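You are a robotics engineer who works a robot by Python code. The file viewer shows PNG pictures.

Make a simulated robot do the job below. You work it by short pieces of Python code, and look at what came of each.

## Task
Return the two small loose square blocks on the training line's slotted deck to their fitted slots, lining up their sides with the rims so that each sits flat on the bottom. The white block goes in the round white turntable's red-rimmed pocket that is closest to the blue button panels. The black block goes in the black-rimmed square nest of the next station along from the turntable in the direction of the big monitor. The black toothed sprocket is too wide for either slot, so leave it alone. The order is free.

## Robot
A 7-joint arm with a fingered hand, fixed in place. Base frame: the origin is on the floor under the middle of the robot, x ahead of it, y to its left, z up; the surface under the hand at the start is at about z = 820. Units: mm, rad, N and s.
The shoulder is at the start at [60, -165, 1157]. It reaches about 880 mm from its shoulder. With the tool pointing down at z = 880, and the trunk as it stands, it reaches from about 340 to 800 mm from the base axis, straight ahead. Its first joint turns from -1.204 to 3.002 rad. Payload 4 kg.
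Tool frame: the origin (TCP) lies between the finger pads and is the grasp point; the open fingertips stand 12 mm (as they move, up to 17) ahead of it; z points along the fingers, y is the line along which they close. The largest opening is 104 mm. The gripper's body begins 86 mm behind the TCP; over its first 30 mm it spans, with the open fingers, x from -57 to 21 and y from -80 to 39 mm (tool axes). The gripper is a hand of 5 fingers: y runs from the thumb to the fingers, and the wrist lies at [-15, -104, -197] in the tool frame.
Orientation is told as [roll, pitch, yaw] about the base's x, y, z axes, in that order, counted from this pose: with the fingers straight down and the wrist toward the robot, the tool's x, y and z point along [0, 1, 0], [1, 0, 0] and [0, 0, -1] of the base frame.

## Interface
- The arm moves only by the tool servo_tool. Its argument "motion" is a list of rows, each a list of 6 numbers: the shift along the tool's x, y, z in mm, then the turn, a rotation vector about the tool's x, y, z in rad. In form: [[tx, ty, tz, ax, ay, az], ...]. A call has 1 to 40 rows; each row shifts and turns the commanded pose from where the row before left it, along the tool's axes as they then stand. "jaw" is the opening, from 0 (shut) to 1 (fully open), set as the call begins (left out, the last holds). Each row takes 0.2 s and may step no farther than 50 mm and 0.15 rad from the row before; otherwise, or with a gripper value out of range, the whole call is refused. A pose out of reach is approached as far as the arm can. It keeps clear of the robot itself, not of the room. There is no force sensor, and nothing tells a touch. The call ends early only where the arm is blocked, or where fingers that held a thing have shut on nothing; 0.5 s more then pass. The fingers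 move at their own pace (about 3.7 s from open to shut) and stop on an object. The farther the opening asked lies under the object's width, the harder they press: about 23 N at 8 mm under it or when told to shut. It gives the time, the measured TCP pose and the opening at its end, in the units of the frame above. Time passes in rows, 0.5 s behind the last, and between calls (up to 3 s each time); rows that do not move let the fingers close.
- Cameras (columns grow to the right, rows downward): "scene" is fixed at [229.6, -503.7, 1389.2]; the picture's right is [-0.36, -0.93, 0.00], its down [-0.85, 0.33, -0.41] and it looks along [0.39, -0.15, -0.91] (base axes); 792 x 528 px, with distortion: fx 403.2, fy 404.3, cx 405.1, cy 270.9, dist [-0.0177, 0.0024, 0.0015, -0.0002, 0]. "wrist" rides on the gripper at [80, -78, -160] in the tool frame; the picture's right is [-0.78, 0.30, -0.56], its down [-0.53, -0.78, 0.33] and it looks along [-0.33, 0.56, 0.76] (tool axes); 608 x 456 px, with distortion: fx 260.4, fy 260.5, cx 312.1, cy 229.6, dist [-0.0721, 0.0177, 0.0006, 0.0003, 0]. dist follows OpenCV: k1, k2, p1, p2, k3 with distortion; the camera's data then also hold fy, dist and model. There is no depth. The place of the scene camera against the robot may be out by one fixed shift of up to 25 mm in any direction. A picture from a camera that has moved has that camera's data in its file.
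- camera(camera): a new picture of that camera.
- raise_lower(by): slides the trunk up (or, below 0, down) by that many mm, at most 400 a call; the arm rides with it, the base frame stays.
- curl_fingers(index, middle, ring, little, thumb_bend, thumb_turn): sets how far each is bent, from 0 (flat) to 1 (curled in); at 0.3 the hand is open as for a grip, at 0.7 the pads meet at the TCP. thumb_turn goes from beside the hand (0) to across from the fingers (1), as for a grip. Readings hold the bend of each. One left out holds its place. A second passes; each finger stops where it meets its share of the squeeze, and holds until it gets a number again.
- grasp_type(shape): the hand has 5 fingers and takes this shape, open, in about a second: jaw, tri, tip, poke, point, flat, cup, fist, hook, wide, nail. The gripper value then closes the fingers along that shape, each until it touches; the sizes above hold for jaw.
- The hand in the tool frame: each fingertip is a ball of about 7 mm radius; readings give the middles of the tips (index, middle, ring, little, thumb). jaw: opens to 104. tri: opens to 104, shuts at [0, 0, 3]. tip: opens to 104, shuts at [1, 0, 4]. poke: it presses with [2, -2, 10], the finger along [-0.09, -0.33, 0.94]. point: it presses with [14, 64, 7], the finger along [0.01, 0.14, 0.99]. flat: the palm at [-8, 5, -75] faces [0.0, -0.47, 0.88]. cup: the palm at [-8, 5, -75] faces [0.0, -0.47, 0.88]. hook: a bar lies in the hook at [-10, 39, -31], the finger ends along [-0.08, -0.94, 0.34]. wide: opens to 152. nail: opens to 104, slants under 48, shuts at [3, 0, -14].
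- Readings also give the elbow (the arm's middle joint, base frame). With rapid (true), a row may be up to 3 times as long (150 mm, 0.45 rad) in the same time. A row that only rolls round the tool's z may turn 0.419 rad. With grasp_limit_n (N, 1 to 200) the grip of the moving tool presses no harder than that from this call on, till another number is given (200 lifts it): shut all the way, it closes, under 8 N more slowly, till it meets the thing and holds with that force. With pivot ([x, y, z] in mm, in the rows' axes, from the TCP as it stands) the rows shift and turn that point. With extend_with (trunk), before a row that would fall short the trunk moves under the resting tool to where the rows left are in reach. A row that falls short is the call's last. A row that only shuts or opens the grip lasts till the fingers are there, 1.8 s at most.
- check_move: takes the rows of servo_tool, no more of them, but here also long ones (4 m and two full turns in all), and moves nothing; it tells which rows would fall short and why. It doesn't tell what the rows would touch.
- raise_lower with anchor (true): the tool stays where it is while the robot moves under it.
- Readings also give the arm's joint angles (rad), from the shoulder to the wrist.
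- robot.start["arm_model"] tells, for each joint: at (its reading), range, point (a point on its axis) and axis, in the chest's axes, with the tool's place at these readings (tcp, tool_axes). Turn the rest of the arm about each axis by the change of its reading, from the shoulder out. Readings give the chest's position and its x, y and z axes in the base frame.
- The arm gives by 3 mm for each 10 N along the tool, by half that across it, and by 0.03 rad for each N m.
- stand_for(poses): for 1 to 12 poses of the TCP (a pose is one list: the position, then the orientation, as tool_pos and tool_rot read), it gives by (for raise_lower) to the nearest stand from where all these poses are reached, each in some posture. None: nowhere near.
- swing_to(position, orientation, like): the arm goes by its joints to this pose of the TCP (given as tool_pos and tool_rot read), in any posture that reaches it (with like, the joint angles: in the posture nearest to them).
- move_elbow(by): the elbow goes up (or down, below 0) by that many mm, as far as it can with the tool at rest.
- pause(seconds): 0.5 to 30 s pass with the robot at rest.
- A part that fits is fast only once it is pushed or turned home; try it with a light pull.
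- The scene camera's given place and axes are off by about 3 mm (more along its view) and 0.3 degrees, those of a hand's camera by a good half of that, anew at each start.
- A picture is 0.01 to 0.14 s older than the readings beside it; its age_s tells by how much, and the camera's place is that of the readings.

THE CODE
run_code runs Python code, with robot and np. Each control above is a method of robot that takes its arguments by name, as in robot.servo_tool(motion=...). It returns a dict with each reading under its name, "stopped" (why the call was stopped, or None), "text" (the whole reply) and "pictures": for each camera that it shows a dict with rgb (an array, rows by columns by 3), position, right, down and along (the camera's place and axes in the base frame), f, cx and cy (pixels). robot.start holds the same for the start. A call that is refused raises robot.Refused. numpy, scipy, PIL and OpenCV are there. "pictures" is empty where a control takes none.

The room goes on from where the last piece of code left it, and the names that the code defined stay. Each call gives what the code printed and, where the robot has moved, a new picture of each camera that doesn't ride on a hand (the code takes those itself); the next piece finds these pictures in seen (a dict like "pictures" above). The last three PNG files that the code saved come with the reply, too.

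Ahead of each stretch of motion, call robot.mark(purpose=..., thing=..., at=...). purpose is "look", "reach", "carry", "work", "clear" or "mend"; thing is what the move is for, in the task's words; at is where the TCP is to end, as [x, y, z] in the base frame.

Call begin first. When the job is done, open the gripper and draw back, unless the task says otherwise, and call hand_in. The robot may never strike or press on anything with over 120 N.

Request:
begin()

```text
The code runs in /workdir/runs/start0.
time_s: 0.0
tool_pos: [364.2, -373.3, 1059.6]
tool_rot: [0.002, 0.0, 0.003]
opening: 103.7
shape: jaw
bend: [0.3, 0.3, 0.3, 0.3, 0.3, 0.97]
fingertips: [[5.8, 58.1, 3.0], [-11.0, 58.8, 4.4], [-27.9, 59.2, 0.3], [-43.4, 55.9, -18.6], [-0.4, -58.9, 1.9]]
joint angles: [0.651, 2.236, -0.651, 2.278, 1.824, -0.709, 0.354]
elbow: [-47.1, -437.6, 1327.8]
trunk travel left (down, up): [-652.0, 258.0]
chest position: [1.1, -4.7, 1156.5]
chest axes: [[1.0, 0.0004, -0.0004], [-0.0004, 1.0, 0.0037], [0.0004, -0.0037, 1.0]]
at 0 s; pictures: scene
```

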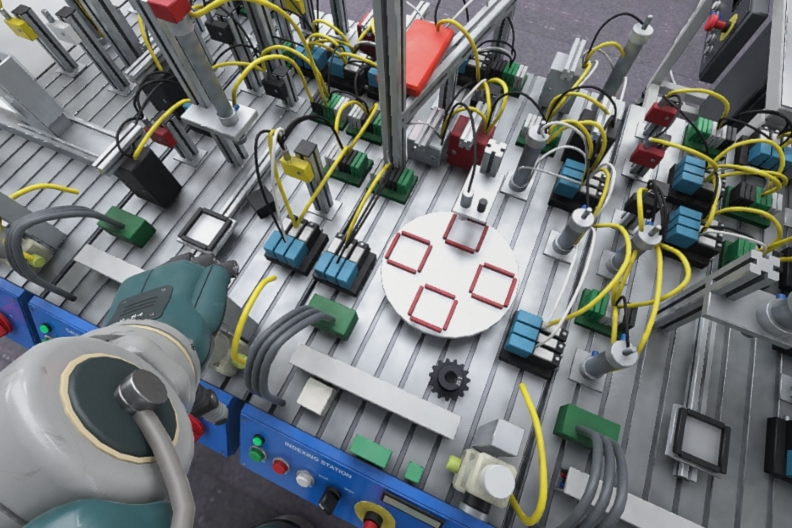

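```python
from PIL import Image
import cv2
print(robot.start.keys())
print(robot.start['arm_model'])
s=robot.camera(camera='scene'); w=robot.camera(camera='wrist')
S0=s['pictures']['scene']; W0=w['pictures']['wrist']
print({k:v for k,v in S0.items() if k!='rgb'})
print({k:v for k,v in W0.items() if k!='rgb'})
Image.fromarray(S0['rgb']).resize((1584,1056),Image.LANCZOS).save('s0.png')
Image.fromarray(W0['rgb']).resize((1216,912),Image.LANCZOS).save('w0.png')
```

```text
dict_keys(['stopped', 'text', 'time_s', 'tool_pos', 'tool_rot', 'opening', 'shape', 'bend', 'fingertips', 'joint angles', 'elbow', 'trunk travel left (down, up)', 'chest position', 'chest axes', 'pictures', 'arm_model'])
{'at': [0.65171, 2.23664, -0.65014, 2.278, 1.82387, -0.70843, 0.35465], 'range': [[-1.15192, 2.96706], [-0.40143, 2.56563], [-2.56563, 2.56563], [0.03491, 2.51327], [-2.86234, 2.86234], [-2.00713, 2.00713], [-3.00197, 3.00197]], 'point': [[59.5, -90.8, 0.3], [59.5, -160.8, 0.5], [21.3, -240.8, 50.9], [-49.5, -435.0, 170.5], [53.5, -428.7, 154.8], [258.9, -379.5, 102.5], [292.0, -379.7, 58.6]], 'axis': [[0.0, -1.0, 0.0037], [-0.7948, -0.0022, -0.6068], [-0.3748, -0.7846, 0.4938], [0.1013, 0.4948, 0.8631], [0.9441, 0.2259, -0.2403], [0.2785, -0.9363, 0.214], [0.602, -0.0034, -0.7985]], 'slides': [False, False, False, False, False, False, False], 'tcp': [363.4, -365.4, -94.8], 'tool_axes': [[-0.0013, 1.0, -0.0053], [1.0, 0.0013, 0.0002], [0.0002, -0.0053, -1.0]]}
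{'position': array([ 229.6, -503.7, 1389.2]), 'right': array([-0.358 , -0.9337,  0.    ]), 'down': array([-0.85  ,  0.3259, -0.4138]), 'along': array([ 0.3864, -0.1481, -0.9104]), 'f': 403.2, 'cx': 405.1, 'cy': 270.9, 'fy': 404.3, 'dist': array([-0.0177,  0.0024,  0.0015, -0.0002,  0.    ]), 'model': 'radial', 'age_s': 0.081}
{'position': array([ 286.3, -293.4, 1219.2]), 'right': array([ 0.2986, -0.7771,  0.554 ]), 'down': array([-0.7765, -0.5353, -0.3324]), 'along': array([ 0.5548, -0.3309, -0.7633]), 'f': 260.4, 'cx': 312.1, 'cy': 229.6, 'fy': 260.5, 'dist': array([-0.0721,  0.0177,  0.0006,  0.0003,  0.    ]), 'model': 'radial', 'age_s': 0.042}
at 0 s; pictures: s0.png, w0.png
```

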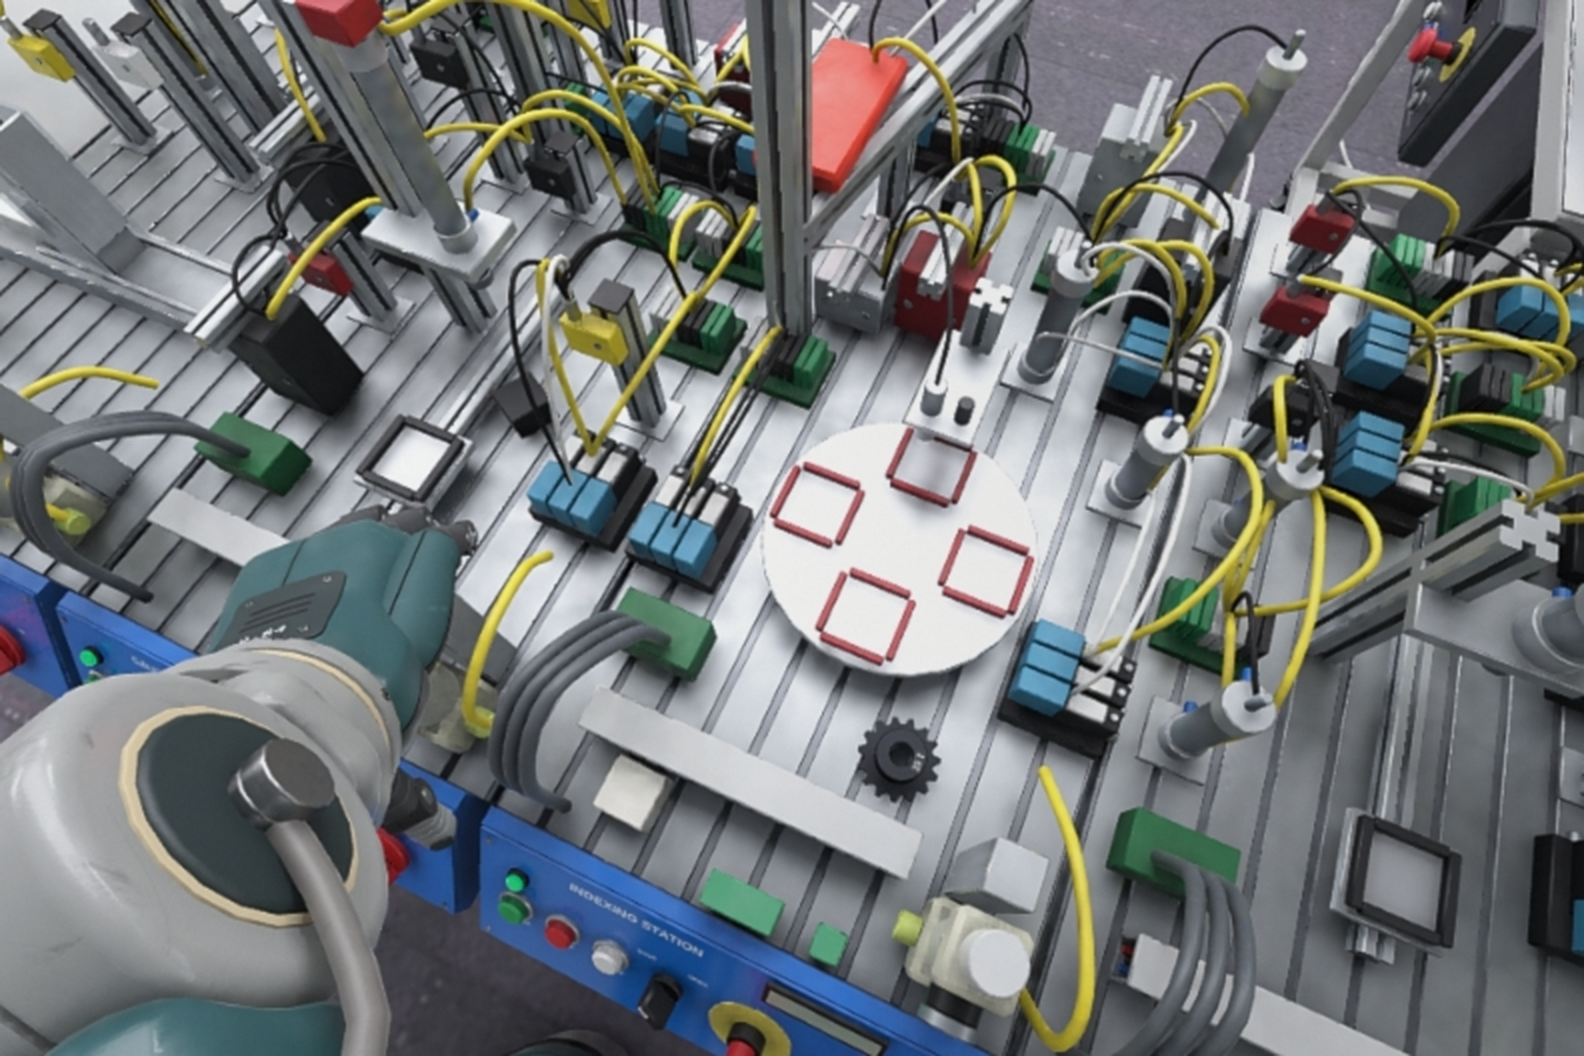

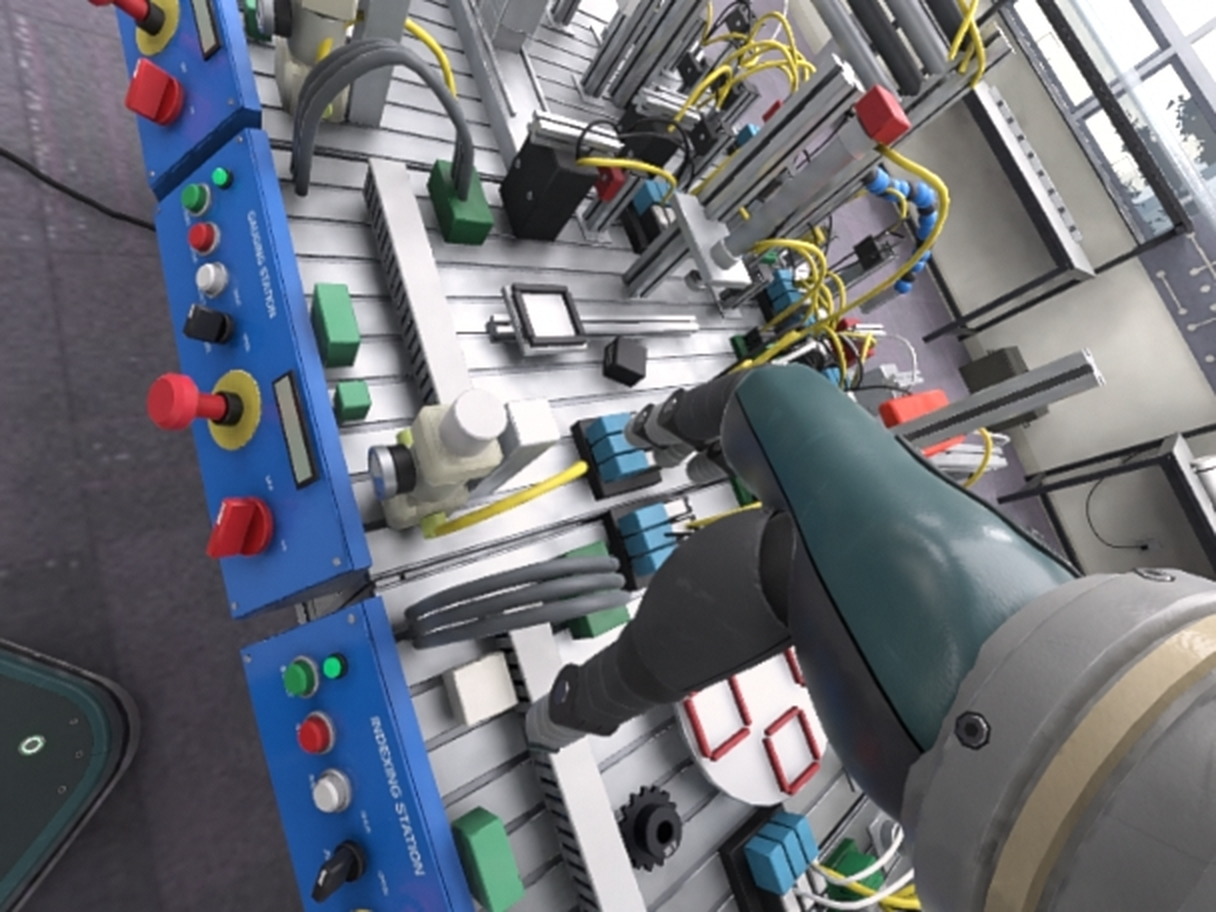

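```python
def crop(P,x0,y0,x1,y1,s,name,gamma=1.0,grid=0):
    im=P['rgb'] if isinstance(P,dict) else P
    a=im[y0:y1,x0:x1].astype(float)/255
    a=(a**gamma*255).astype(np.uint8)
    b=cv2.resize(a,None,fx=s,fy=s,interpolation=cv2.INTER_CUBIC)
    if grid:
        for x in range((x0//grid+1)*grid,x1,grid):
            X=int((x-x0+.5)*s); cv2.line(b,(X,0),(X,8),(255,0,255),1); cv2.putText(b,str(x),(X-12,20),0,0.4,(255,0,255),1)
        for y in range((y0//grid+1)*grid,y1,grid):
            Y=int((y-y0+.5)*s); cv2.line(b,(0,Y),(8,Y),(255,0,255),1); cv2.putText(b,str(y),(10,Y+4),0,0.4,(255,0,255),1)
    Image.fromarray(b).save(name); return b
crop(S0,600,0,792,160,6,'c1.png',0.7,10)
crop(S0,270,260,530,450,5,'c2.png',1,10)
crop(S0,160,130,360,300,6,'c3.png',0.7,10)
```

```text
at 0 s; pictures: c1.png, c2.png, c3.png
```

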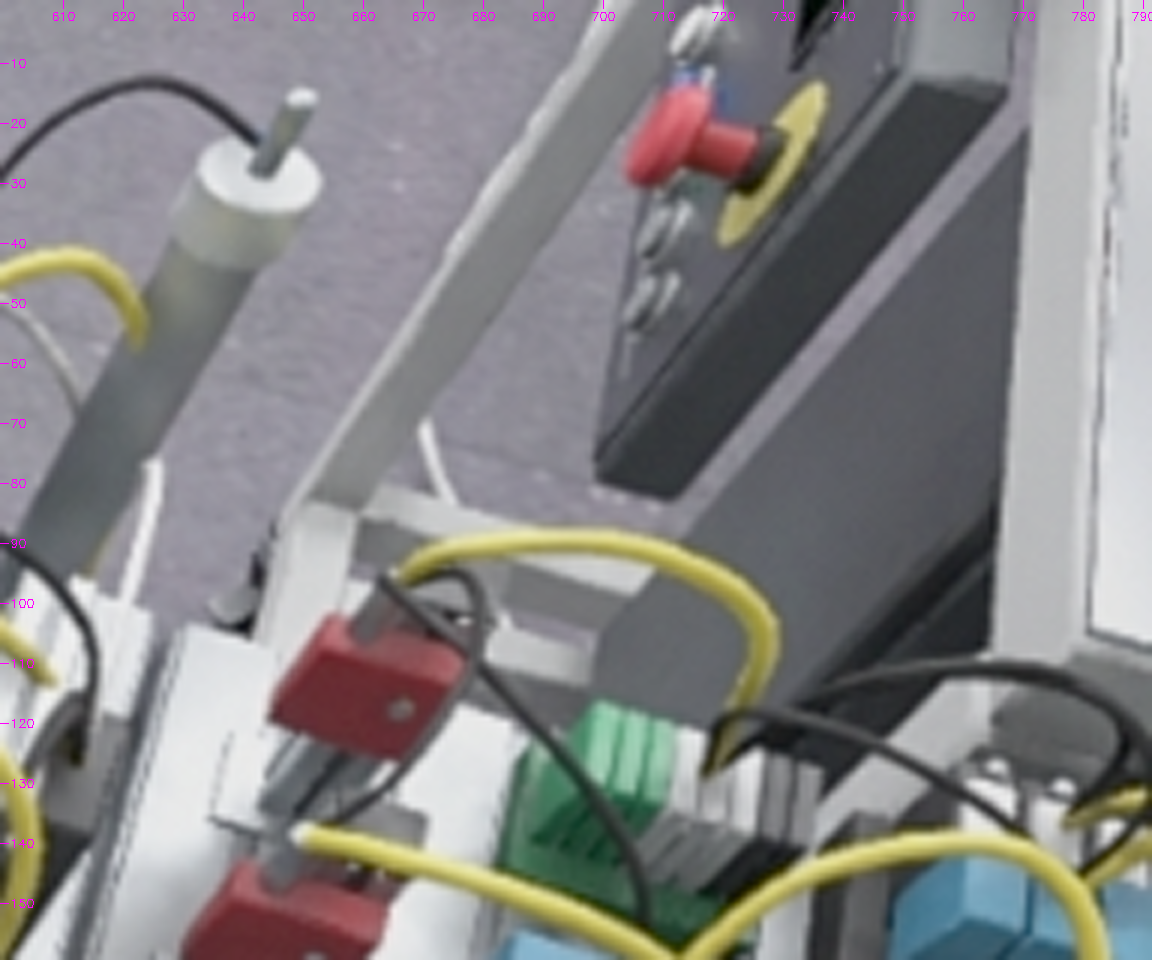

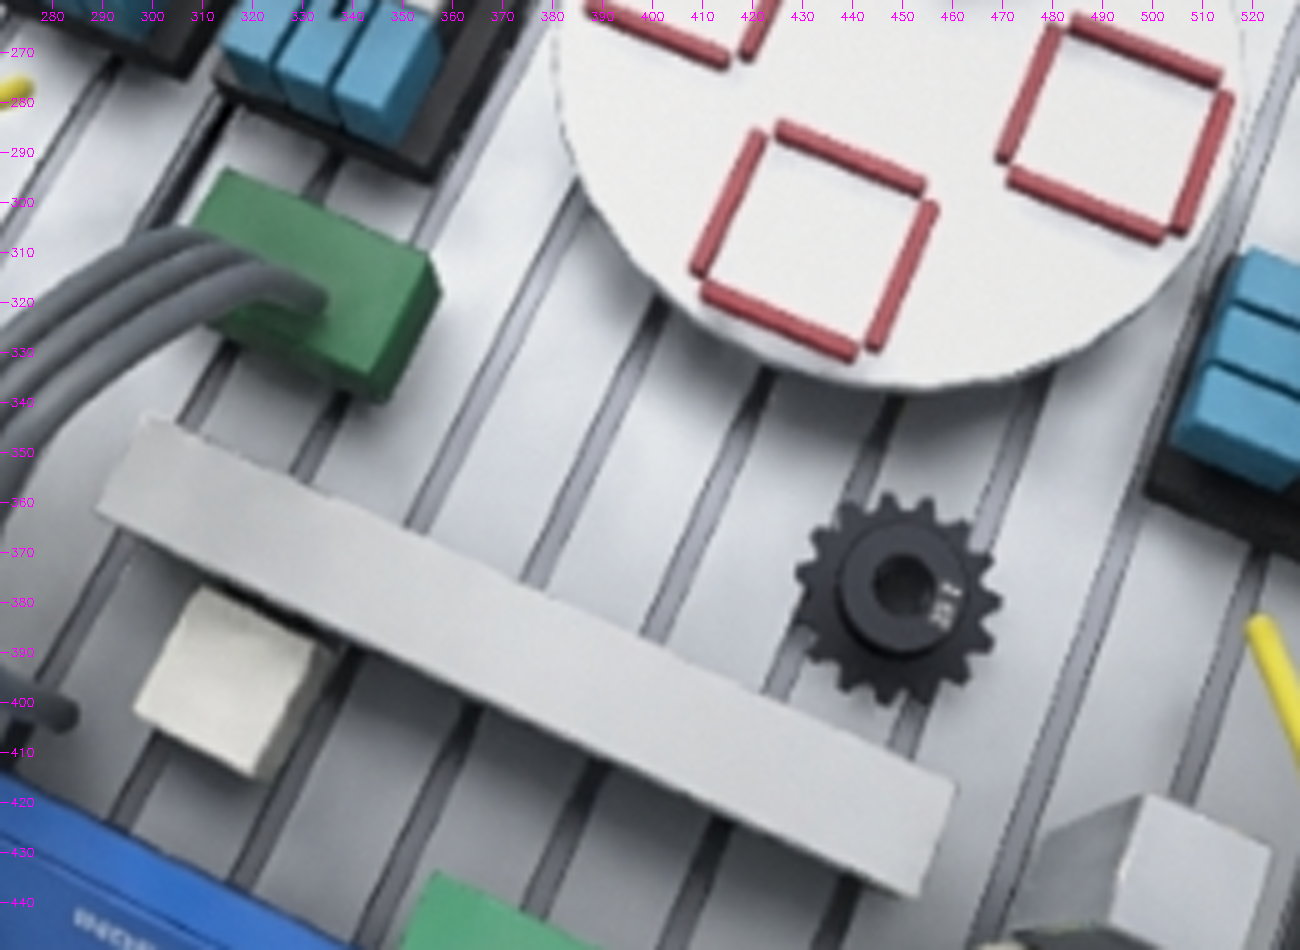

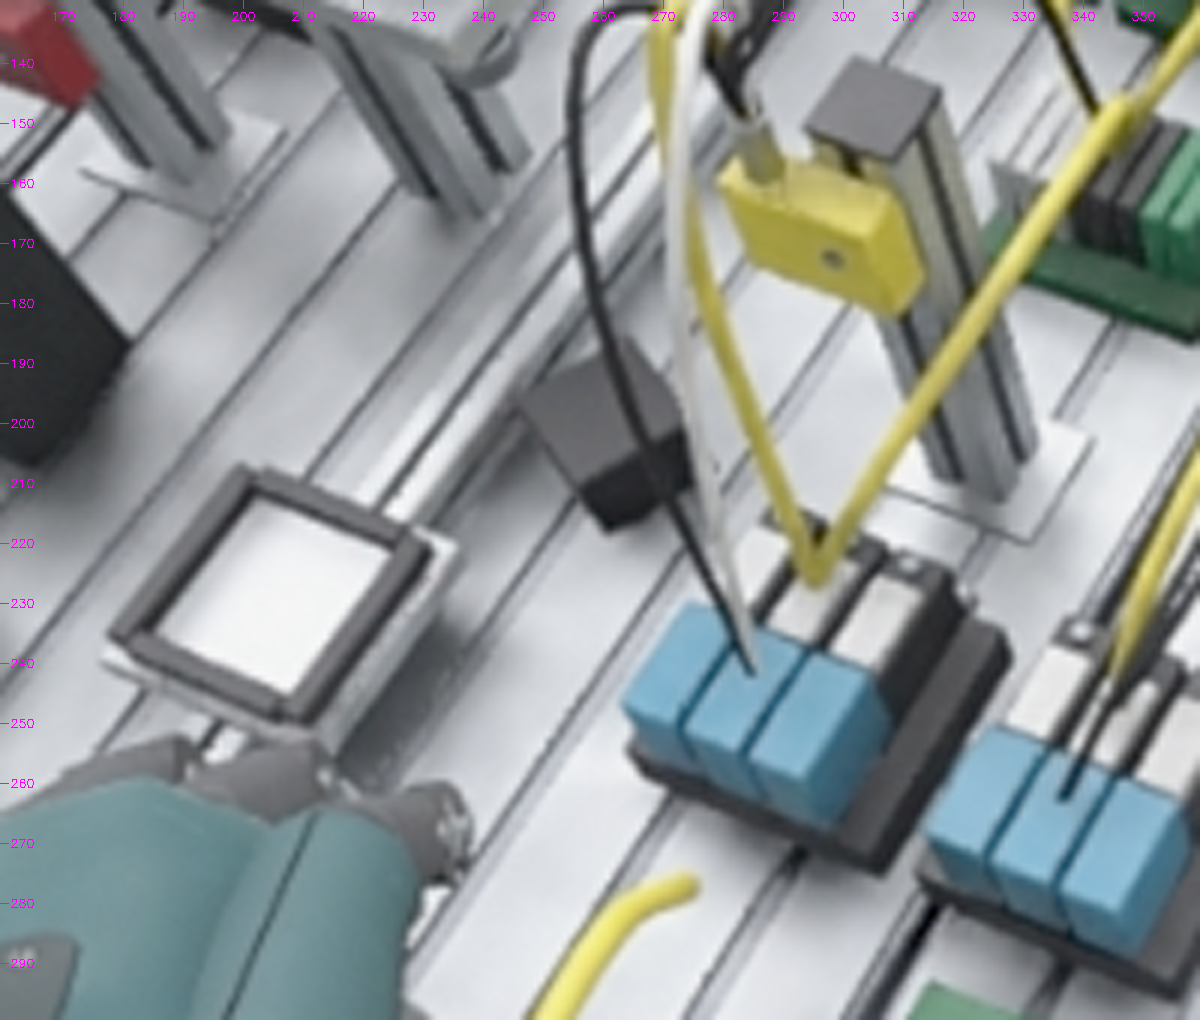

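```python
from scipy.spatial.transform import Rotation as Rot
from scipy.optimize import least_squares
np.set_printoptions(precision=3,suppress=True,linewidth=160)
def K(P): return np.array([[P['f'],0,P['cx']],[0,P['fy'],P['cy']],[0,0,1.]])
def CR(P):
    M=np.array([P['right'],P['down'],P['along']]).T
    u,_,vt=np.linalg.svd(M); return u@vt
def ray(P,uv):
    n=cv2.undistortPointsIter(np.array(uv,float).reshape(-1,1,2),K(P),np.array(P['dist']),None,None,(3,50,1e-9)).reshape(-1,2)
    d=(CR(P)@np.c_[n,np.ones(len(n))].T).T
    d/=np.linalg.norm(d,axis=1)[:,None]
    return d if np.ndim(uv)>1 else d[0]
def proj(P,X):
    X=np.array(X,float); Y=(np.atleast_2d(X)-P['position'])@CR(P)
    p,_=cv2.projectPoints(Y,np.zeros(3),np.zeros(3),K(P),np.array(P['dist']))
    p=p.reshape(-1,2); return p if X.ndim>1 else p[0]
def onz(P,uv,z):
    d=np.atleast_2d(ray(P,uv)); o=np.array(P['position']); X=o+d*((z-o[2])/d[:,2])[:,None]
    return X if np.ndim(uv)>1 else X[0]
def tri(obs):
    A=np.zeros((3,3));b=np.zeros(3)
    for P,uv in obs:
        d=ray(P,uv);M=np.eye(3)-np.outer(d,d);A+=M;b+=M@P['position']
    X=np.linalg.solve(A,b)
    return X,[np.round(proj(P,X)-np.array(uv),1) for P,uv in obs]
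R0=np.array([[0,1,0],[1,0,0],[0,0,-1.]]).T
def rpy2R(r): return Rot.from_euler('xyz',r).as_matrix()@R0
def R2rpy(R): return Rot.from_matrix(R@R0.T).as_euler('xyz')
crop(W0,190,260,430,456,5,'c1.png',1,10)
crop(W0,220,110,360,250,8,'c2.png',0.7,10)
crop(W0,380,0,608,300,4,'c3.png',0.8,20)
```

```text
at 0 s; pictures: c1.png, c2.png, c3.png
```

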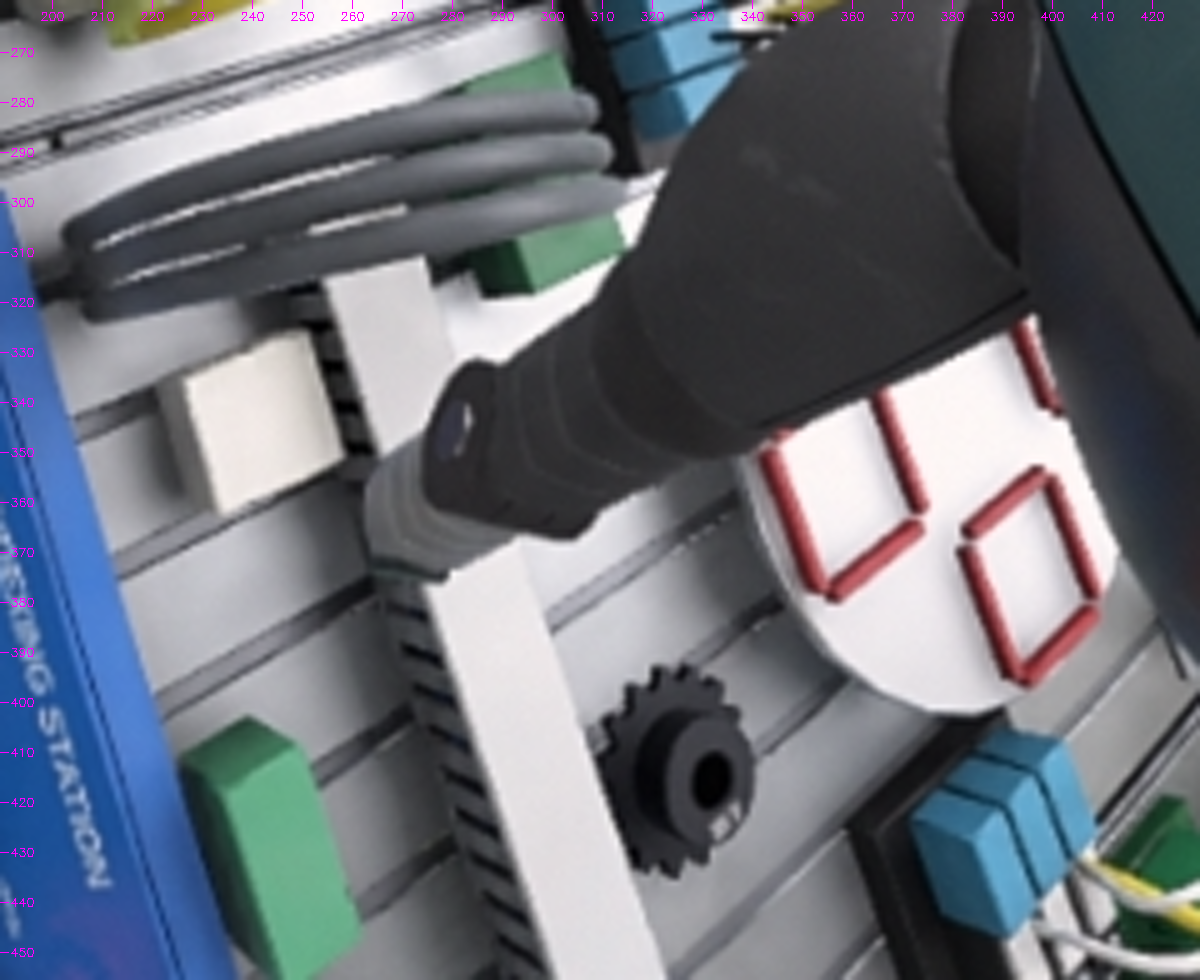

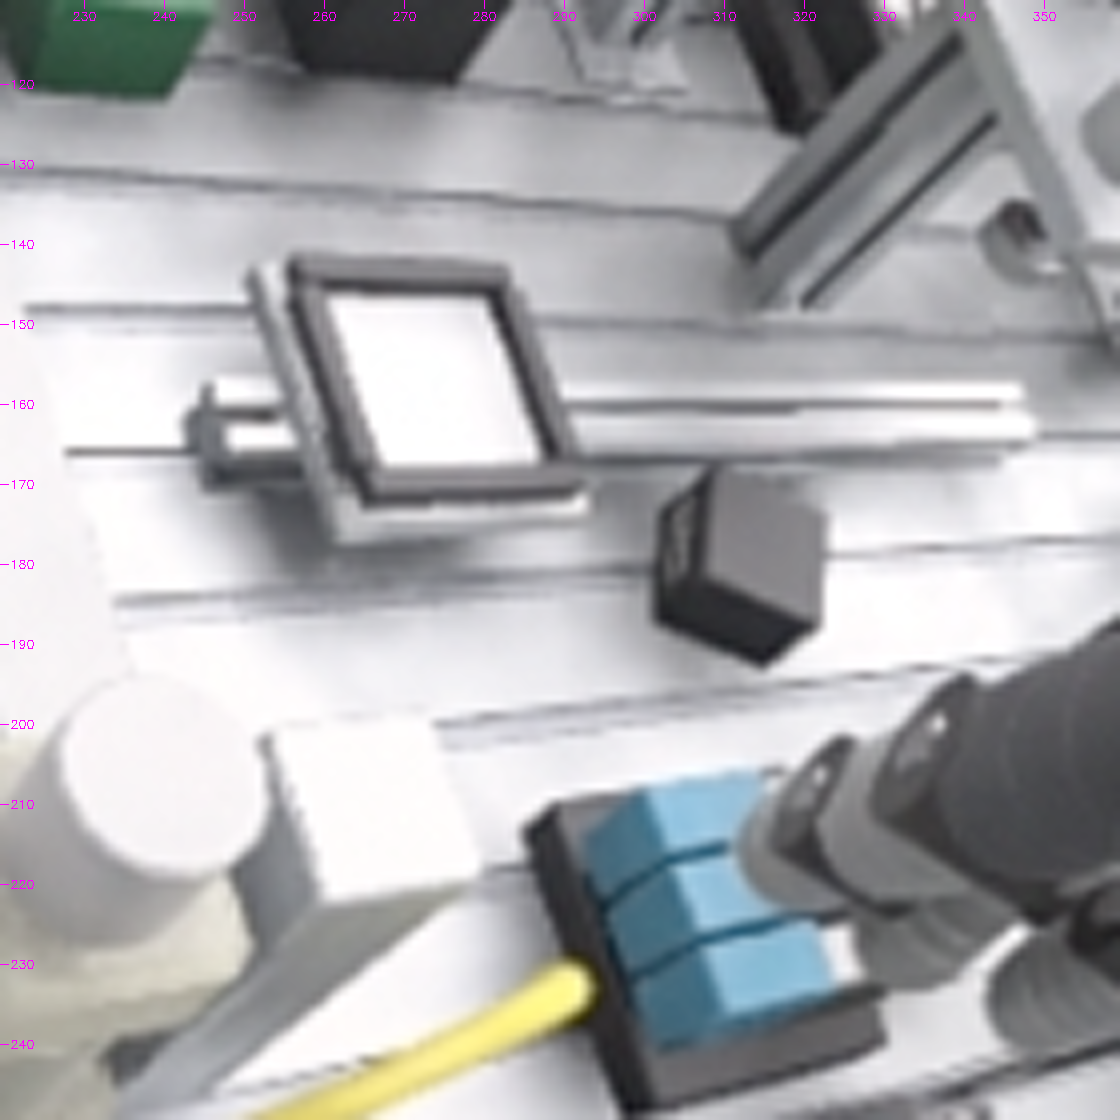

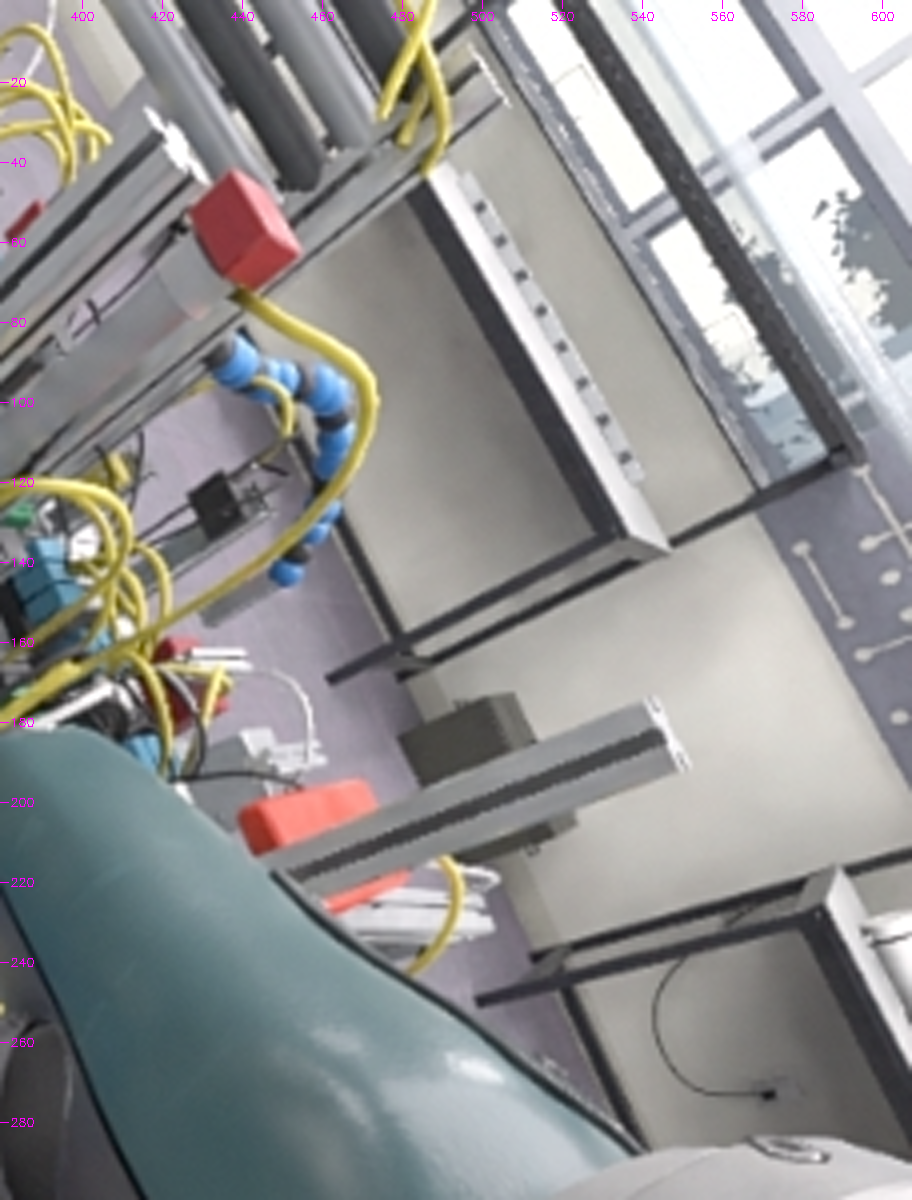

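```python
m={ # scene, wrist
'wb_FL':((310,376.5),(250.5,325.5)),
'wb_FR':((333,388),(258.5,351)),
'wb_NR':((320,415),(233.5,362.5)),
'wb_NL':((296.5,401),(226,335)),
'duct_NL':((288.5,361.5),(254.5,315)),
'duct_FL':((299.5,342),(274.5,310.7)),
'pk_NR':((442.5,330.5),(354.5,379)),
'pk_FR':((455.5,298),(374,363)),
'pk_NL':((409.5,315.8),(343.5,348.3)),
'pk2_NL':((470.5,293.3),(382.5,367.5)),
'pk2_FL':((482.5,264.3),(399,353.7)),
'pk2_FR':((514.7,276.3),(408.7,380)),
'spr':((450.5,376.5),(332,415.5)),
'bb_1':((245,196),(308.7,167.5)),
'bb_2':((256,210),(307.3,181.7)),
'bb_3':((274,200),(322,187.7)),
'bb_4':((263.5,185.5),(323,174)),
'bb_2b':((260.7,218.5),(301.3,186.7)),
'nest_NL':((177.5,235.5),(255.7,141.3)),
'nest_NR':((210,249.5),(265.2,171.2)),
'nest_FR':((231.5,220.5),(292.5,169.5)),
'nest_FL':((201,206.3),(283,143)),
'blue_NL':((263.3,247),(300.5,208.3)),
'blue_NR':((292.5,259.7),(310,235.7)),
'green_FL':((356.7,433.5),(249.3,408.5)),
'blue3_NL':((510.7,331),(381.5,425)),
}
for k,(a,b) in m.items():
    X,e=tri([(S0,a),(W0,b)]);print(k,X,e)
```

```text
wb_FL [ 359.57  -419.586  846.596] [array([0.4, 1.9]), array([ 1. , -1.6])]
wb_FR [ 333.329 -444.009  850.586] [array([0.4, 2.3]), array([ 1.2, -2. ])]
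wb_NR [ 308.162 -418.36   847.067] [array([0.2, 2.3]), array([ 1.4, -1.9])]
wb_NL [ 335.779 -394.122  843.581] [array([0.3, 2.5]), array([ 1.5, -2. ])]
duct_NL [ 370.717 -405.749  889.107] [array([1.2, 6.4]), array([ 3.6, -5.3])]
duct_FL [ 386.098 -426.251  897.152] [array([1.6, 6.8]), array([ 3.6, -5.6])]
pk_NR [ 347.855 -602.277  874.696] [array([0.5, 1.8]), array([ 0.7, -1.5])]
pk_FR [ 383.265 -636.553  875.436] [array([0.5, 1.5]), array([ 0.5, -1.2])]
pk_NL [ 383.456 -569.649  871.581] [array([0.5, 1.4]), array([ 0.6, -1.2])]
pk2_NL [ 382.756 -658.76   874.525] [array([0.4, 1.3]), array([ 0.4, -1. ])]
pk2_FL [ 416.753 -692.389  876.718] [array([0.2, 0.6]), array([ 0.2, -0.4])]
pk2_FR [ 382.545 -725.55   877.912] [array([0.5, 1.4]), array([ 0.4, -1.1])]
spr [ 291.431 -591.24   855.312] [array([0.5, 2.5]), array([ 1. , -2.1])]
bb_1 [ 677.65  -396.842  849.342] [array([-1. , -1.1]), array([-0.3,  1.1])]
bb_2 [ 646.464 -407.642  846.402] [array([-0.7, -0.9]), array([-0.3,  0.8])]
bb_3 [ 650.502 -439.392  853.084] [array([-1. , -1.3]), array([-0.4,  1.2])]
bb_4 [ 684.105 -429.814  853.372] [array([-1.1, -1.3]), array([-0.4,  1.2])]
bb_2b [ 645.131 -407.228  824.321] [array([-1. , -1.2]), array([-0.4,  1.1])]
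nest_NL [ 643.728 -283.69   850.197] [array([-1.8, -1.6]), array([-0.4,  1.9])]
nest_NR [ 602.046 -326.696  847.209] [array([-1.1, -1.3]), array([-0.4,  1.3])]
nest_FR [ 637.142 -368.296  855.21 ] [array([-1.8, -2. ]), array([-0.6,  2. ])]
nest_FL [ 681.935 -327.188  853.271] [array([-1.8, -1.7]), array([-0.4,  1.8])]
blue_NL [ 560.366 -408.74   871.96 ] [array([-0.7, -1. ]), array([-0.3,  0.9])]
blue_NR [ 523.564 -443.822  873.155] [array([-0.3, -0.6]), array([-0.2,  0.5])]
green_FL [ 267.974 -456.11   863.843] [array([0.2, 3.8]), array([ 2.2, -3.3])]
blue3_NL [ 308.465 -685.331  869.791] [array([1.8, 7.5]), array([ 2.7, -6.1])]
at 0 s; pictures: none, as the robot has not moved
```

```python
st=robot.start
def pose(r): return np.array(r['tool_pos'],float),rpy2R(r['tool_rot'])
p,R=pose(st)
tips=p+np.array(st['fingertips'])@R.T
print(tips, proj(S0,tips), proj(W0,tips))
def adj(P,d,w=(0,0,0)):
    Q=dict(P); Q['position']=np.array(P['position'])+d; Rm=Rot.from_rotvec(w).as_matrix()
    for k in('right','down','along'): Q[k]=Rm@np.array(P[k])
    return Q
keys=[k for k in m if k not in('duct_NL','duct_FL','blue3_NL','green_FL')]
def res(x):
    S=adj(S0,x[:3],x[3:6]); r=[]
    for k in keys:
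        a,b=m[k]; X,_=tri([(S,a),(W0,b)]); r+=list((proj(S,X)-a)/.5)+list((proj(W0,X)-b)/.5)
    return np.r_[r,x[:3]/15,x[3:6]/0.004]
o=least_squares(res,np.zeros(6),x_scale=[1,1,1,.001,.001,.001]);print(o.x,o.cost)
S1=adj(S0,o.x[:3],o.x[3:])
for k,(a,b) in m.items():
    X,e=tri([(S1,a),(W0,b)]);print(k,X,e)
print(proj(S1,tips))
im=crop(S0,150,240,270,440,6,'c1.png',0.7,10)
for q in proj(S1,tips): cv2.circle(im,(int((q[0]-150+.5)*6),int((q[1]-240+.5)*6)),int(7*403/350*6),(0,255,0),1)
Image.fromarray(im).save('c1.png')
```

```text
[[ 422.282 -367.32  1056.612]
 [ 423.033 -384.115 1055.178]
 [ 423.483 -401.022 1059.244]
 [ 420.23  -416.569 1078.113]
 [ 305.301 -373.873 1057.699]] [[184.437 291.697]
 [203.902 285.294]
 [220.648 276.841]
 [230.273 265.256]
 [214.203 419.698]] [[321.374 215.672]
 [335.146 226.111]
 [352.116 234.332]
 [379.069 239.887]
 [278.251 360.358]]
[-6.155 10.292  9.321  0.002 -0.    -0.002] 6.61896200810464
wb_FL [ 352.643 -411.089  870.509] [array([0. , 0.1]), array([ 0.1, -0.1])]
wb_FR [ 327.975 -434.734  871.859] [array([0. , 0.1]), array([ 0.1, -0.1])]
wb_NR [ 303.708 -410.024  869.661] [array([-0. , -0.5]), array([-0.3,  0.4])]
wb_NL [ 329.739 -386.742  869.046] [array([0. , 0.2]), array([ 0.1, -0.2])]
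duct_NL [ 363.221 -397.668  911.861] [array([0.9, 4.7]), array([ 2.8, -4.1])]
duct_FL [ 378.306 -417.349  918.097] [array([1.3, 5.5]), array([ 3.1, -4.8])]
pk_NR [ 343.539 -591.247  886.24 ] [array([0. , 0.1]), array([ 0. , -0.1])]
pk_FR [ 378.557 -625.608  885.827] [array([0.1, 0.3]), array([ 0.1, -0.2])]
pk_NL [ 377.918 -558.403  885.156] [array([0.1, 0.2]), array([ 0.1, -0.1])]
pk2_NL [ 378.272 -648.022  884.079] [array([0., 0.]), array([ 0., -0.])]
pk2_FL [ 412.104 -681.982  885.219] [array([-0.1, -0.3]), array([-0.1,  0.3])]
pk2_FR [ 378.7   -715.871  884.972] [array([0. , 0.1]), array([ 0. , -0.1])]
spr [ 288.191 -580.387  867.442] [array([-0. , -0.1]), array([-0.,  0.])]
bb_1 [ 658.253 -390.243  871.235] [array([0.3, 0.3]), array([ 0.1, -0.3])]
bb_2 [ 627.981 -400.491  868.76 ] [array([0.3, 0.4]), array([ 0.1, -0.4])]
bb_3 [ 633.474 -431.173  873.262] [array([-0.1, -0.1]), array([-0. ,  0.1])]
bb_4 [ 666.115 -422.079  873.312] [array([0.1, 0.1]), array([ 0. , -0.1])]
bb_2b [ 626.283 -400.087  848.105] [array([-0.1, -0.1]), array([-0. ,  0.1])]
nest_NL [ 619.639 -283.203  879.199] [array([-0., -0.]), array([-0. ,  0.1])]
nest_NR [ 580.716 -323.549  875.72 ] [array([0., 0.]), array([ 0., -0.])]
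nest_FR [ 617.41  -362.817  879.105] [array([-0.6, -0.6]), array([-0.2,  0.6])]
nest_FL [ 659.638 -323.815  877.959] [array([-0.1, -0.1]), array([-0. ,  0.1])]
blue_NL [ 544.427 -401.145  894.532] [array([-0., -0.]), array([-0.,  0.])]
blue_NR [ 510.227 -434.763  894.055] [array([-0., -0.]), array([-0.,  0.])]
green_FL [ 265.268 -446.835  881.779] [array([0. , 0.3]), array([ 0.2, -0.2])]
blue3_NL [ 305.355 -675.63   877.41 ] [array([1.2, 5.3]), array([ 2. , -4.4])]
[[200.162 286.202]
 [218.821 280.03 ]
 [235.045 271.804]
 [244.954 260.356]
 [231.194 408.477]]
at 0 s; pictures: c1.png
```

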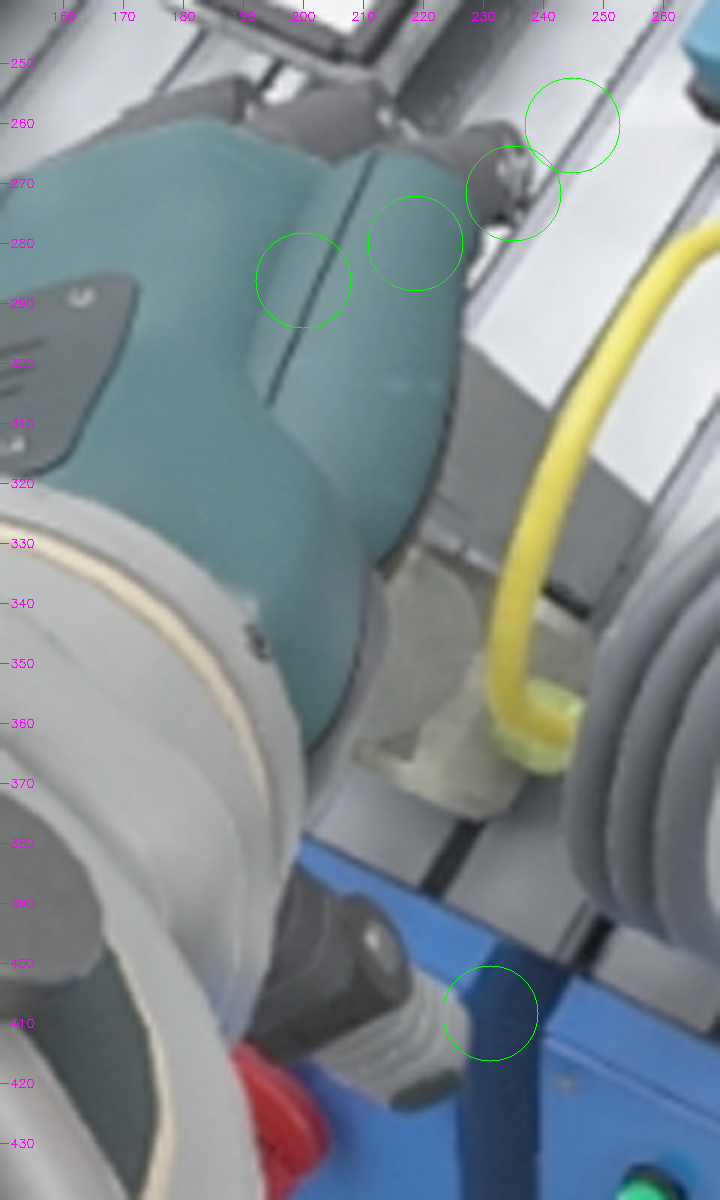

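```python
def res2(x):
    S=adj(S0,x[:3],x[3:6])
    return np.r_[res(x),(proj(S,tips[4])-[219,415.5])/1.0]
o=least_squares(res2,np.zeros(6),x_scale=[1,1,1,.001,.001,.001]);print(o.x,o.cost)
S1=adj(S0,o.x[:3],o.x[3:]); sx=o.x.copy()
for k,(a,b) in m.items():
    X,e=tri([(S1,a),(W0,b)]);print(k,X,e)
print(proj(S1,tips))
def ortho(P,x0,x1,y0,y1,z,s,name=None,grid=50,gamma=0.8):
    xs=np.arange(x1,x0,-1/s); ys=np.arange(y1,y0,-1/s)
    XX,YY=np.meshgrid(xs,ys,indexing='ij')
    X=np.c_[XX.ravel(),YY.ravel(),np.full(XX.size,z)]
    Y=(X-P['position'])@CR(P); n=Y[:,:2]/Y[:,2:]; r2=(n**2).sum(1); k1,k2,p1,p2,_=P['dist']
    f=1+k1*r2+k2*r2**2
    u=(n[:,0]*f+2*p1*n[:,0]*n[:,1]+p2*(r2+2*n[:,0]**2))*P['f']+P['cx']; v=(n[:,1]*f+p1*(r2+2*n[:,1]**2)+2*p2*n[:,0]*n[:,1])*P['fy']+P['cy']
    u[Y[:,2]<=0]=-10
    im=cv2.remap(P['rgb'],u.reshape(XX.shape).astype(np.float32),v.reshape(XX.shape).astype(np.float32),cv2.INTER_CUBIC)
    im=((im/255.)**gamma*255).astype(np.uint8)
    if grid:
        for x in range(int(np.ceil(x0/grid))*grid,int(x1),grid):
            r=int((x1-x)*s); cv2.putText(im,str(x),(2,r+4),0,0.4,(255,0,255),1)
            for y in range(int(np.ceil(y0/grid))*grid,int(y1),grid):
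                c=int((y1-y)*s); cv2.drawMarker(im,(c,r),(255,0,255),0,5)
        for y in range(int(np.ceil(y0/grid))*grid,int(y1),grid):
            cv2.putText(im,str(y),(int((y1-y)*s)-18,12),0,0.4,(255,0,255),1)
    if name: Image.fromarray(im).save(name)
    return im
_=ortho(S1,-50,850,-1050,-100,825,1.2,'c1.png')
```

```text
[-7.896 -6.622 25.906  0.003  0.005 -0.003] 11.65647069731307
wb_FL [ 358.115 -420.415  842.988] [array([0.1, 0.3]), array([ 0.2, -0.2])]
wb_FR [ 331.458 -445.94   844.411] [array([0. , 0.3]), array([ 0.1, -0.2])]
wb_NR [ 305.222 -419.157  842.418] [array([-0. , -0.3]), array([-0.2,  0.3])]
wb_NL [ 333.341 -394.049  841.784] [array([0. , 0.3]), array([ 0.2, -0.3])]
duct_NL [ 369.775 -405.991  887.355] [array([1., 5.]), array([ 2.9, -4.4])]
duct_FL [ 386.155 -427.341  893.818] [array([1.4, 5.8]), array([ 3.2, -5.1])]
pk_NR [ 348.305 -615.529  859.127] [array([0. , 0.1]), array([ 0. , -0.1])]
pk_FR [ 386.167 -652.785  858.569] [array([0.1, 0.3]), array([ 0.1, -0.2])]
pk_NL [ 385.512 -579.985  857.991] [array([0.1, 0.3]), array([ 0.1, -0.2])]
pk2_NL [ 385.833 -677.049  856.658] [array([0. , 0.1]), array([ 0., -0.])]
pk2_FL [ 422.381 -713.794  857.879] [array([-0.1, -0.3]), array([-0.1,  0.3])]
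pk2_FR [ 386.243 -750.528  857.539] [array([0. , 0.1]), array([ 0. , -0.1])]
spr [ 288.357 -603.672  838.908] [array([-0., -0.]), array([-0.,  0.])]
bb_1 [ 689.203 -398.381  842.07 ] [array([0.2, 0.2]), array([ 0.1, -0.2])]
bb_2 [ 656.386 -409.436  839.495] [array([0.3, 0.3]), array([ 0.1, -0.3])]
bb_3 [ 662.191 -442.653  844.471] [array([-0.1, -0.1]), array([-0. ,  0.1])]
bb_4 [ 697.548 -432.85   844.419] [array([0., 0.]), array([ 0., -0.])]
bb_2b [ 654.327 -408.958  817.322] [array([-0.1, -0.2]), array([-0. ,  0.1])]
nest_NL [ 647.968 -282.315  850.383] [array([-0., -0.]), array([-0.,  0.])]
nest_NR [ 605.504 -326.039  846.977] [array([0.1, 0.1]), array([ 0. , -0.1])]
nest_FR [ 645.08  -368.638  850.68 ] [array([-0.6, -0.6]), array([-0.2,  0.7])]
nest_FL [ 691.058 -326.42   849.124] [array([-0.1, -0.1]), array([-0. ,  0.1])]
blue_NL [ 566.034 -410.072  867.599] [array([0., 0.]), array([ 0., -0.])]
blue_NR [ 528.885 -446.407  867.284] [array([0. , 0.1]), array([ 0. , -0.1])]
green_FL [ 263.72  -458.922  855.255] [array([0. , 0.3]), array([ 0.2, -0.3])]
blue3_NL [ 306.938 -707.174  849.071] [array([1.3, 5.2]), array([ 1.9, -4.4])]
[[189.738 295.024]
 [207.825 288.932]
 [223.421 281.003]
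 [232.44  270.454]
 [218.722 413.615]]
at 0 s; pictures: c1.png
```

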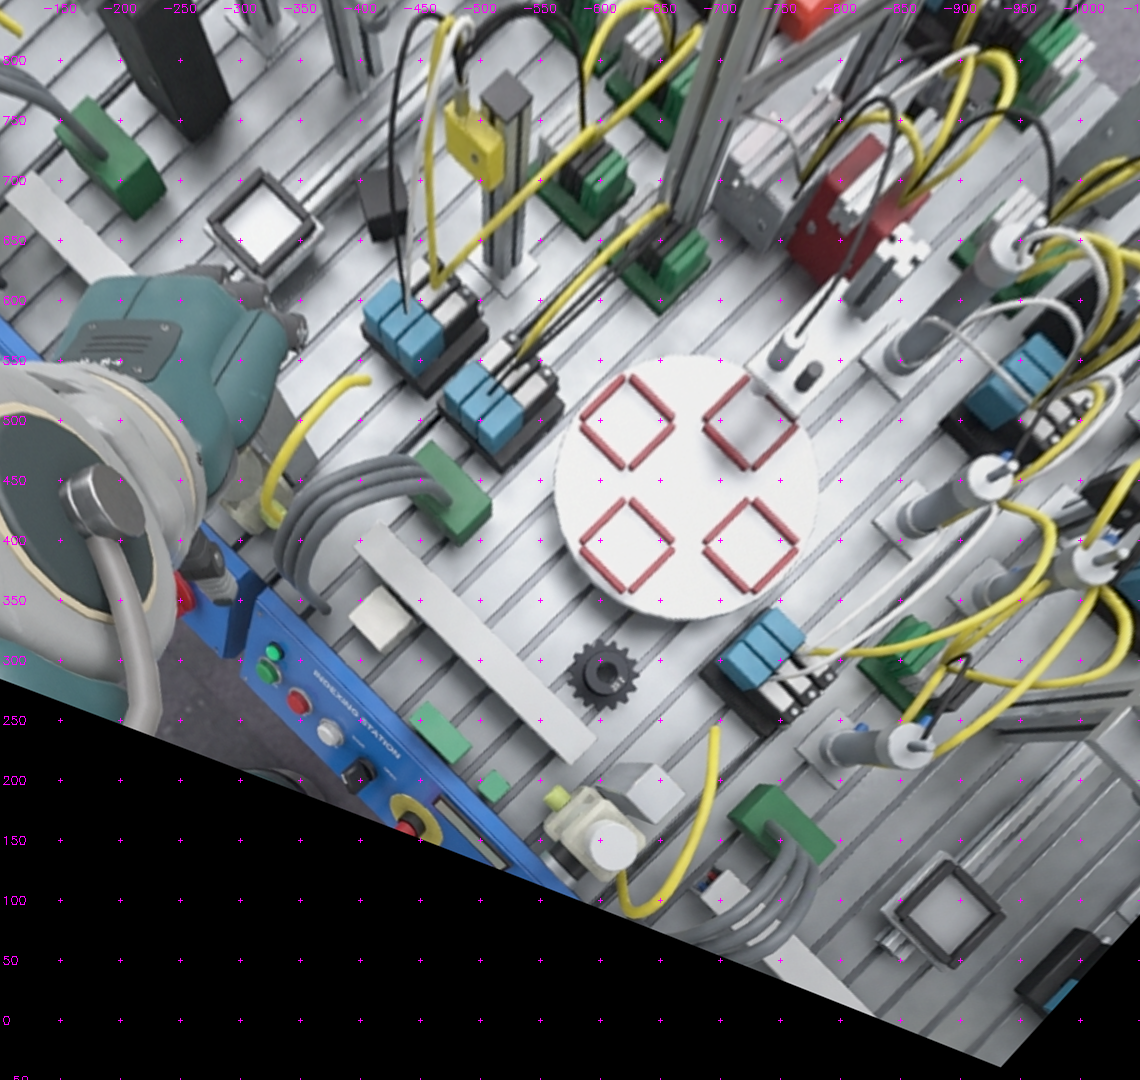

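```python
def line_tri(P,ab,Q,cd):
    n=np.cross(*ray(Q,cd)); out=[]
    for d in ray(P,ab):
        t=n@(Q['position']-P['position'])/(n@d); out.append(P['position']+t*d)
    return np.array(out)
U=np.array([1,-1,0])/2**.5; V=np.array([1,1,0])/2**.5; Z=np.array([0,0,1.])
D=np.array([U,V,Z])
L=line_tri(S1,[(288.5,361.5),(453,439)],W0,[(254.5,315),(297,455)]);print(L,L@D.T)
L=line_tri(S1,[(299.5,342),(461,416.5)],W0,[(274.5,310.7),(322.5,455)]);print(L,L@D.T)
for k in ['wb_FL','wb_FR','wb_NR','wb_NL']:
    print(k,tri([(S1,m[k][0]),(W0,m[k][1])])[0]@D.T)
for a,b in [((283,402.5),(207.5,321)),((333,319),(313,297))]:
    X,e=tri([(S1,a),(W0,b)]);print(X,X@D.T,e)
AM=st['arm_model']
def fk(q,chest=None,all=False):
    chest=np.array(st['chest position']) if chest is None else np.array(chest)
    Rc=np.array(st['chest axes']).T
    Rm=np.eye(3);t=np.zeros(3);pts=[]
    for i in range(7):
        a=np.array(AM['axis'][i]);a=a/np.linalg.norm(a);pt=np.array(AM['point'][i])
        pts.append(Rm@pt+t)
        Ri=Rot.from_rotvec(a*(q[i]-AM['at'][i])).as_matrix()
        t=t+Rm@(pt-Ri@pt);Rm=Rm@Ri
    p=Rc@(Rm@np.array(AM['tcp'])+t)+chest; R=Rc@Rm@np.array(AM['tool_axes']).T
    return (p,R,np.array(pts)@Rc.T+chest) if all else (p,R)
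print(fk(st['joint angles'],all=True))
rg=np.array(AM['range'])
def ik(p,R,q0,chest=None):
    def f(q):
        a,b=fk(q,chest);return np.r_[(a-p),300*Rot.from_matrix(b@R.T).as_rotvec(),2*(q-q0)]
    o=least_squares(f,np.clip(q0,rg[:,0]+.01,rg[:,1]-.01),bounds=(rg[:,0],rg[:,1]));return o.x,np.linalg.norm(o.fun[:6])
q0=np.array(st['joint angles'])
for nm,P_,yaw in [('w45',(332,-420,840),46),('w-45',(332,-420,840),-44),('pk45',(386,-616,875),45),('pk-45',(386,-616,875),-45),('b',(676,-420,840),14),('b',(676,-420,840),-76),('b',(676,-420,840),104),('n',(648,-326,865),45),('n',(648,-326,865),-45)]:
    q,e=ik(np.array(P_),rpy2R([0,0,np.radians(yaw)]),q0);print(nm,yaw,q,round(e,1),fk(q,all=True)[2][[3,5]].ravel())
crop(S0,225,290,365,440,7,'c1.png',0.8,10)
crop(W0,180,250,330,390,7,'c2.png',0.8,10)
```

```text
[[ 385.547 -400.359  856.74 ]
 [ 212.939 -574.122  838.962]] [[ 555.72   -10.474  856.74 ]
 [ 556.536 -255.395  838.962]]
[[ 405.603 -422.168  859.563]
 [ 234.303 -592.895  856.949]] [[ 585.323  -11.713  859.563]
 [ 584.917 -253.563  856.949]]
wb_FL [550.504 -44.052 842.988]
wb_FR [549.703 -80.952 844.411]
wb_NR [512.213 -80.564 842.418]
wb_NL [514.342 -42.927 841.784]
[ 344.225 -368.814  809.797] [504.195 -17.388 809.797] [array([0.1, 0.6]), array([ 0.4, -0.5])]
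[ 417.13  -476.895  888.933] [632.171 -42.261 888.933] [array([-2. , -4.4]), array([-1.8,  4.2])]
(array([ 364.351, -369.58 , 1059.547]), array([[-0.002,  1.   , -0.002],
       [ 1.   ,  0.002, -0.001],
       [-0.001, -0.002, -1.   ]]), array([[  60.636,  -95.477, 1156.44 ],
       [  60.664, -165.478, 1156.381],
       [  22.583, -245.72 , 1206.487],
       [ -47.933, -440.487, 1325.333],
       [  55.037, -434.078, 1309.477],
       [ 260.325, -384.566, 1257.034],
       [ 293.322, -384.562, 1213.055]]))
w45 46 [ 0.9    1.868 -1.458  1.9    2.337 -0.652 -1.293] 0.1 [  -0.862 -496.374 1208.224  270.284 -505.505 1037.307]
w-45 -44 [ 0.617  1.845 -1.25   2.346  0.508 -1.012  1.836] 0.1 [  23.195 -497.865 1220.272  246.469 -358.266 1037.302]
pk45 45 [ 0.493  1.568 -0.8    0.977  2.415 -1.265 -1.591] 0.1 [  80.261 -505.385 1149.546  322.775 -700.412 1072.293]
pk-45 -45 [ 0.527  1.861 -1.061  1.709  1.095 -0.614  1.136] 0.1 [  28.685 -496.211 1230.955  301.518 -552.779 1072.279]
b 14 [ 1.074  0.913 -1.008  0.936  1.466 -0.907 -0.38 ] 0.1 [ 260.346 -424.093 1060.352  578.162 -459.787 1037.252]
b -76 [ 1.212  0.69  -1.221  0.928  0.635 -1.486  1.581] 0.1 [ 319.935 -367.195 1066.547  636.068 -322.28  1037.253]
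b 104 [ 1.357  0.537 -0.922  0.123  1.509 -1.713 -2.239] 74.2 [ 356.683 -325.711 1104.549  635.653 -476.161 1056.013]
n 45 [ 1.072  0.895 -0.961  1.085  1.648 -1.121 -0.791] 0.1 [ 264.176 -420.393 1058.517  584.647 -410.442 1062.26 ]
n -45 [ 1.077  0.838 -1.089  1.45   0.613 -1.46   1.326] 0.1 [ 276.966 -406.305 1050.585  563.464 -262.782 1062.249]
at 0 s; pictures: c1.png, c2.png
```

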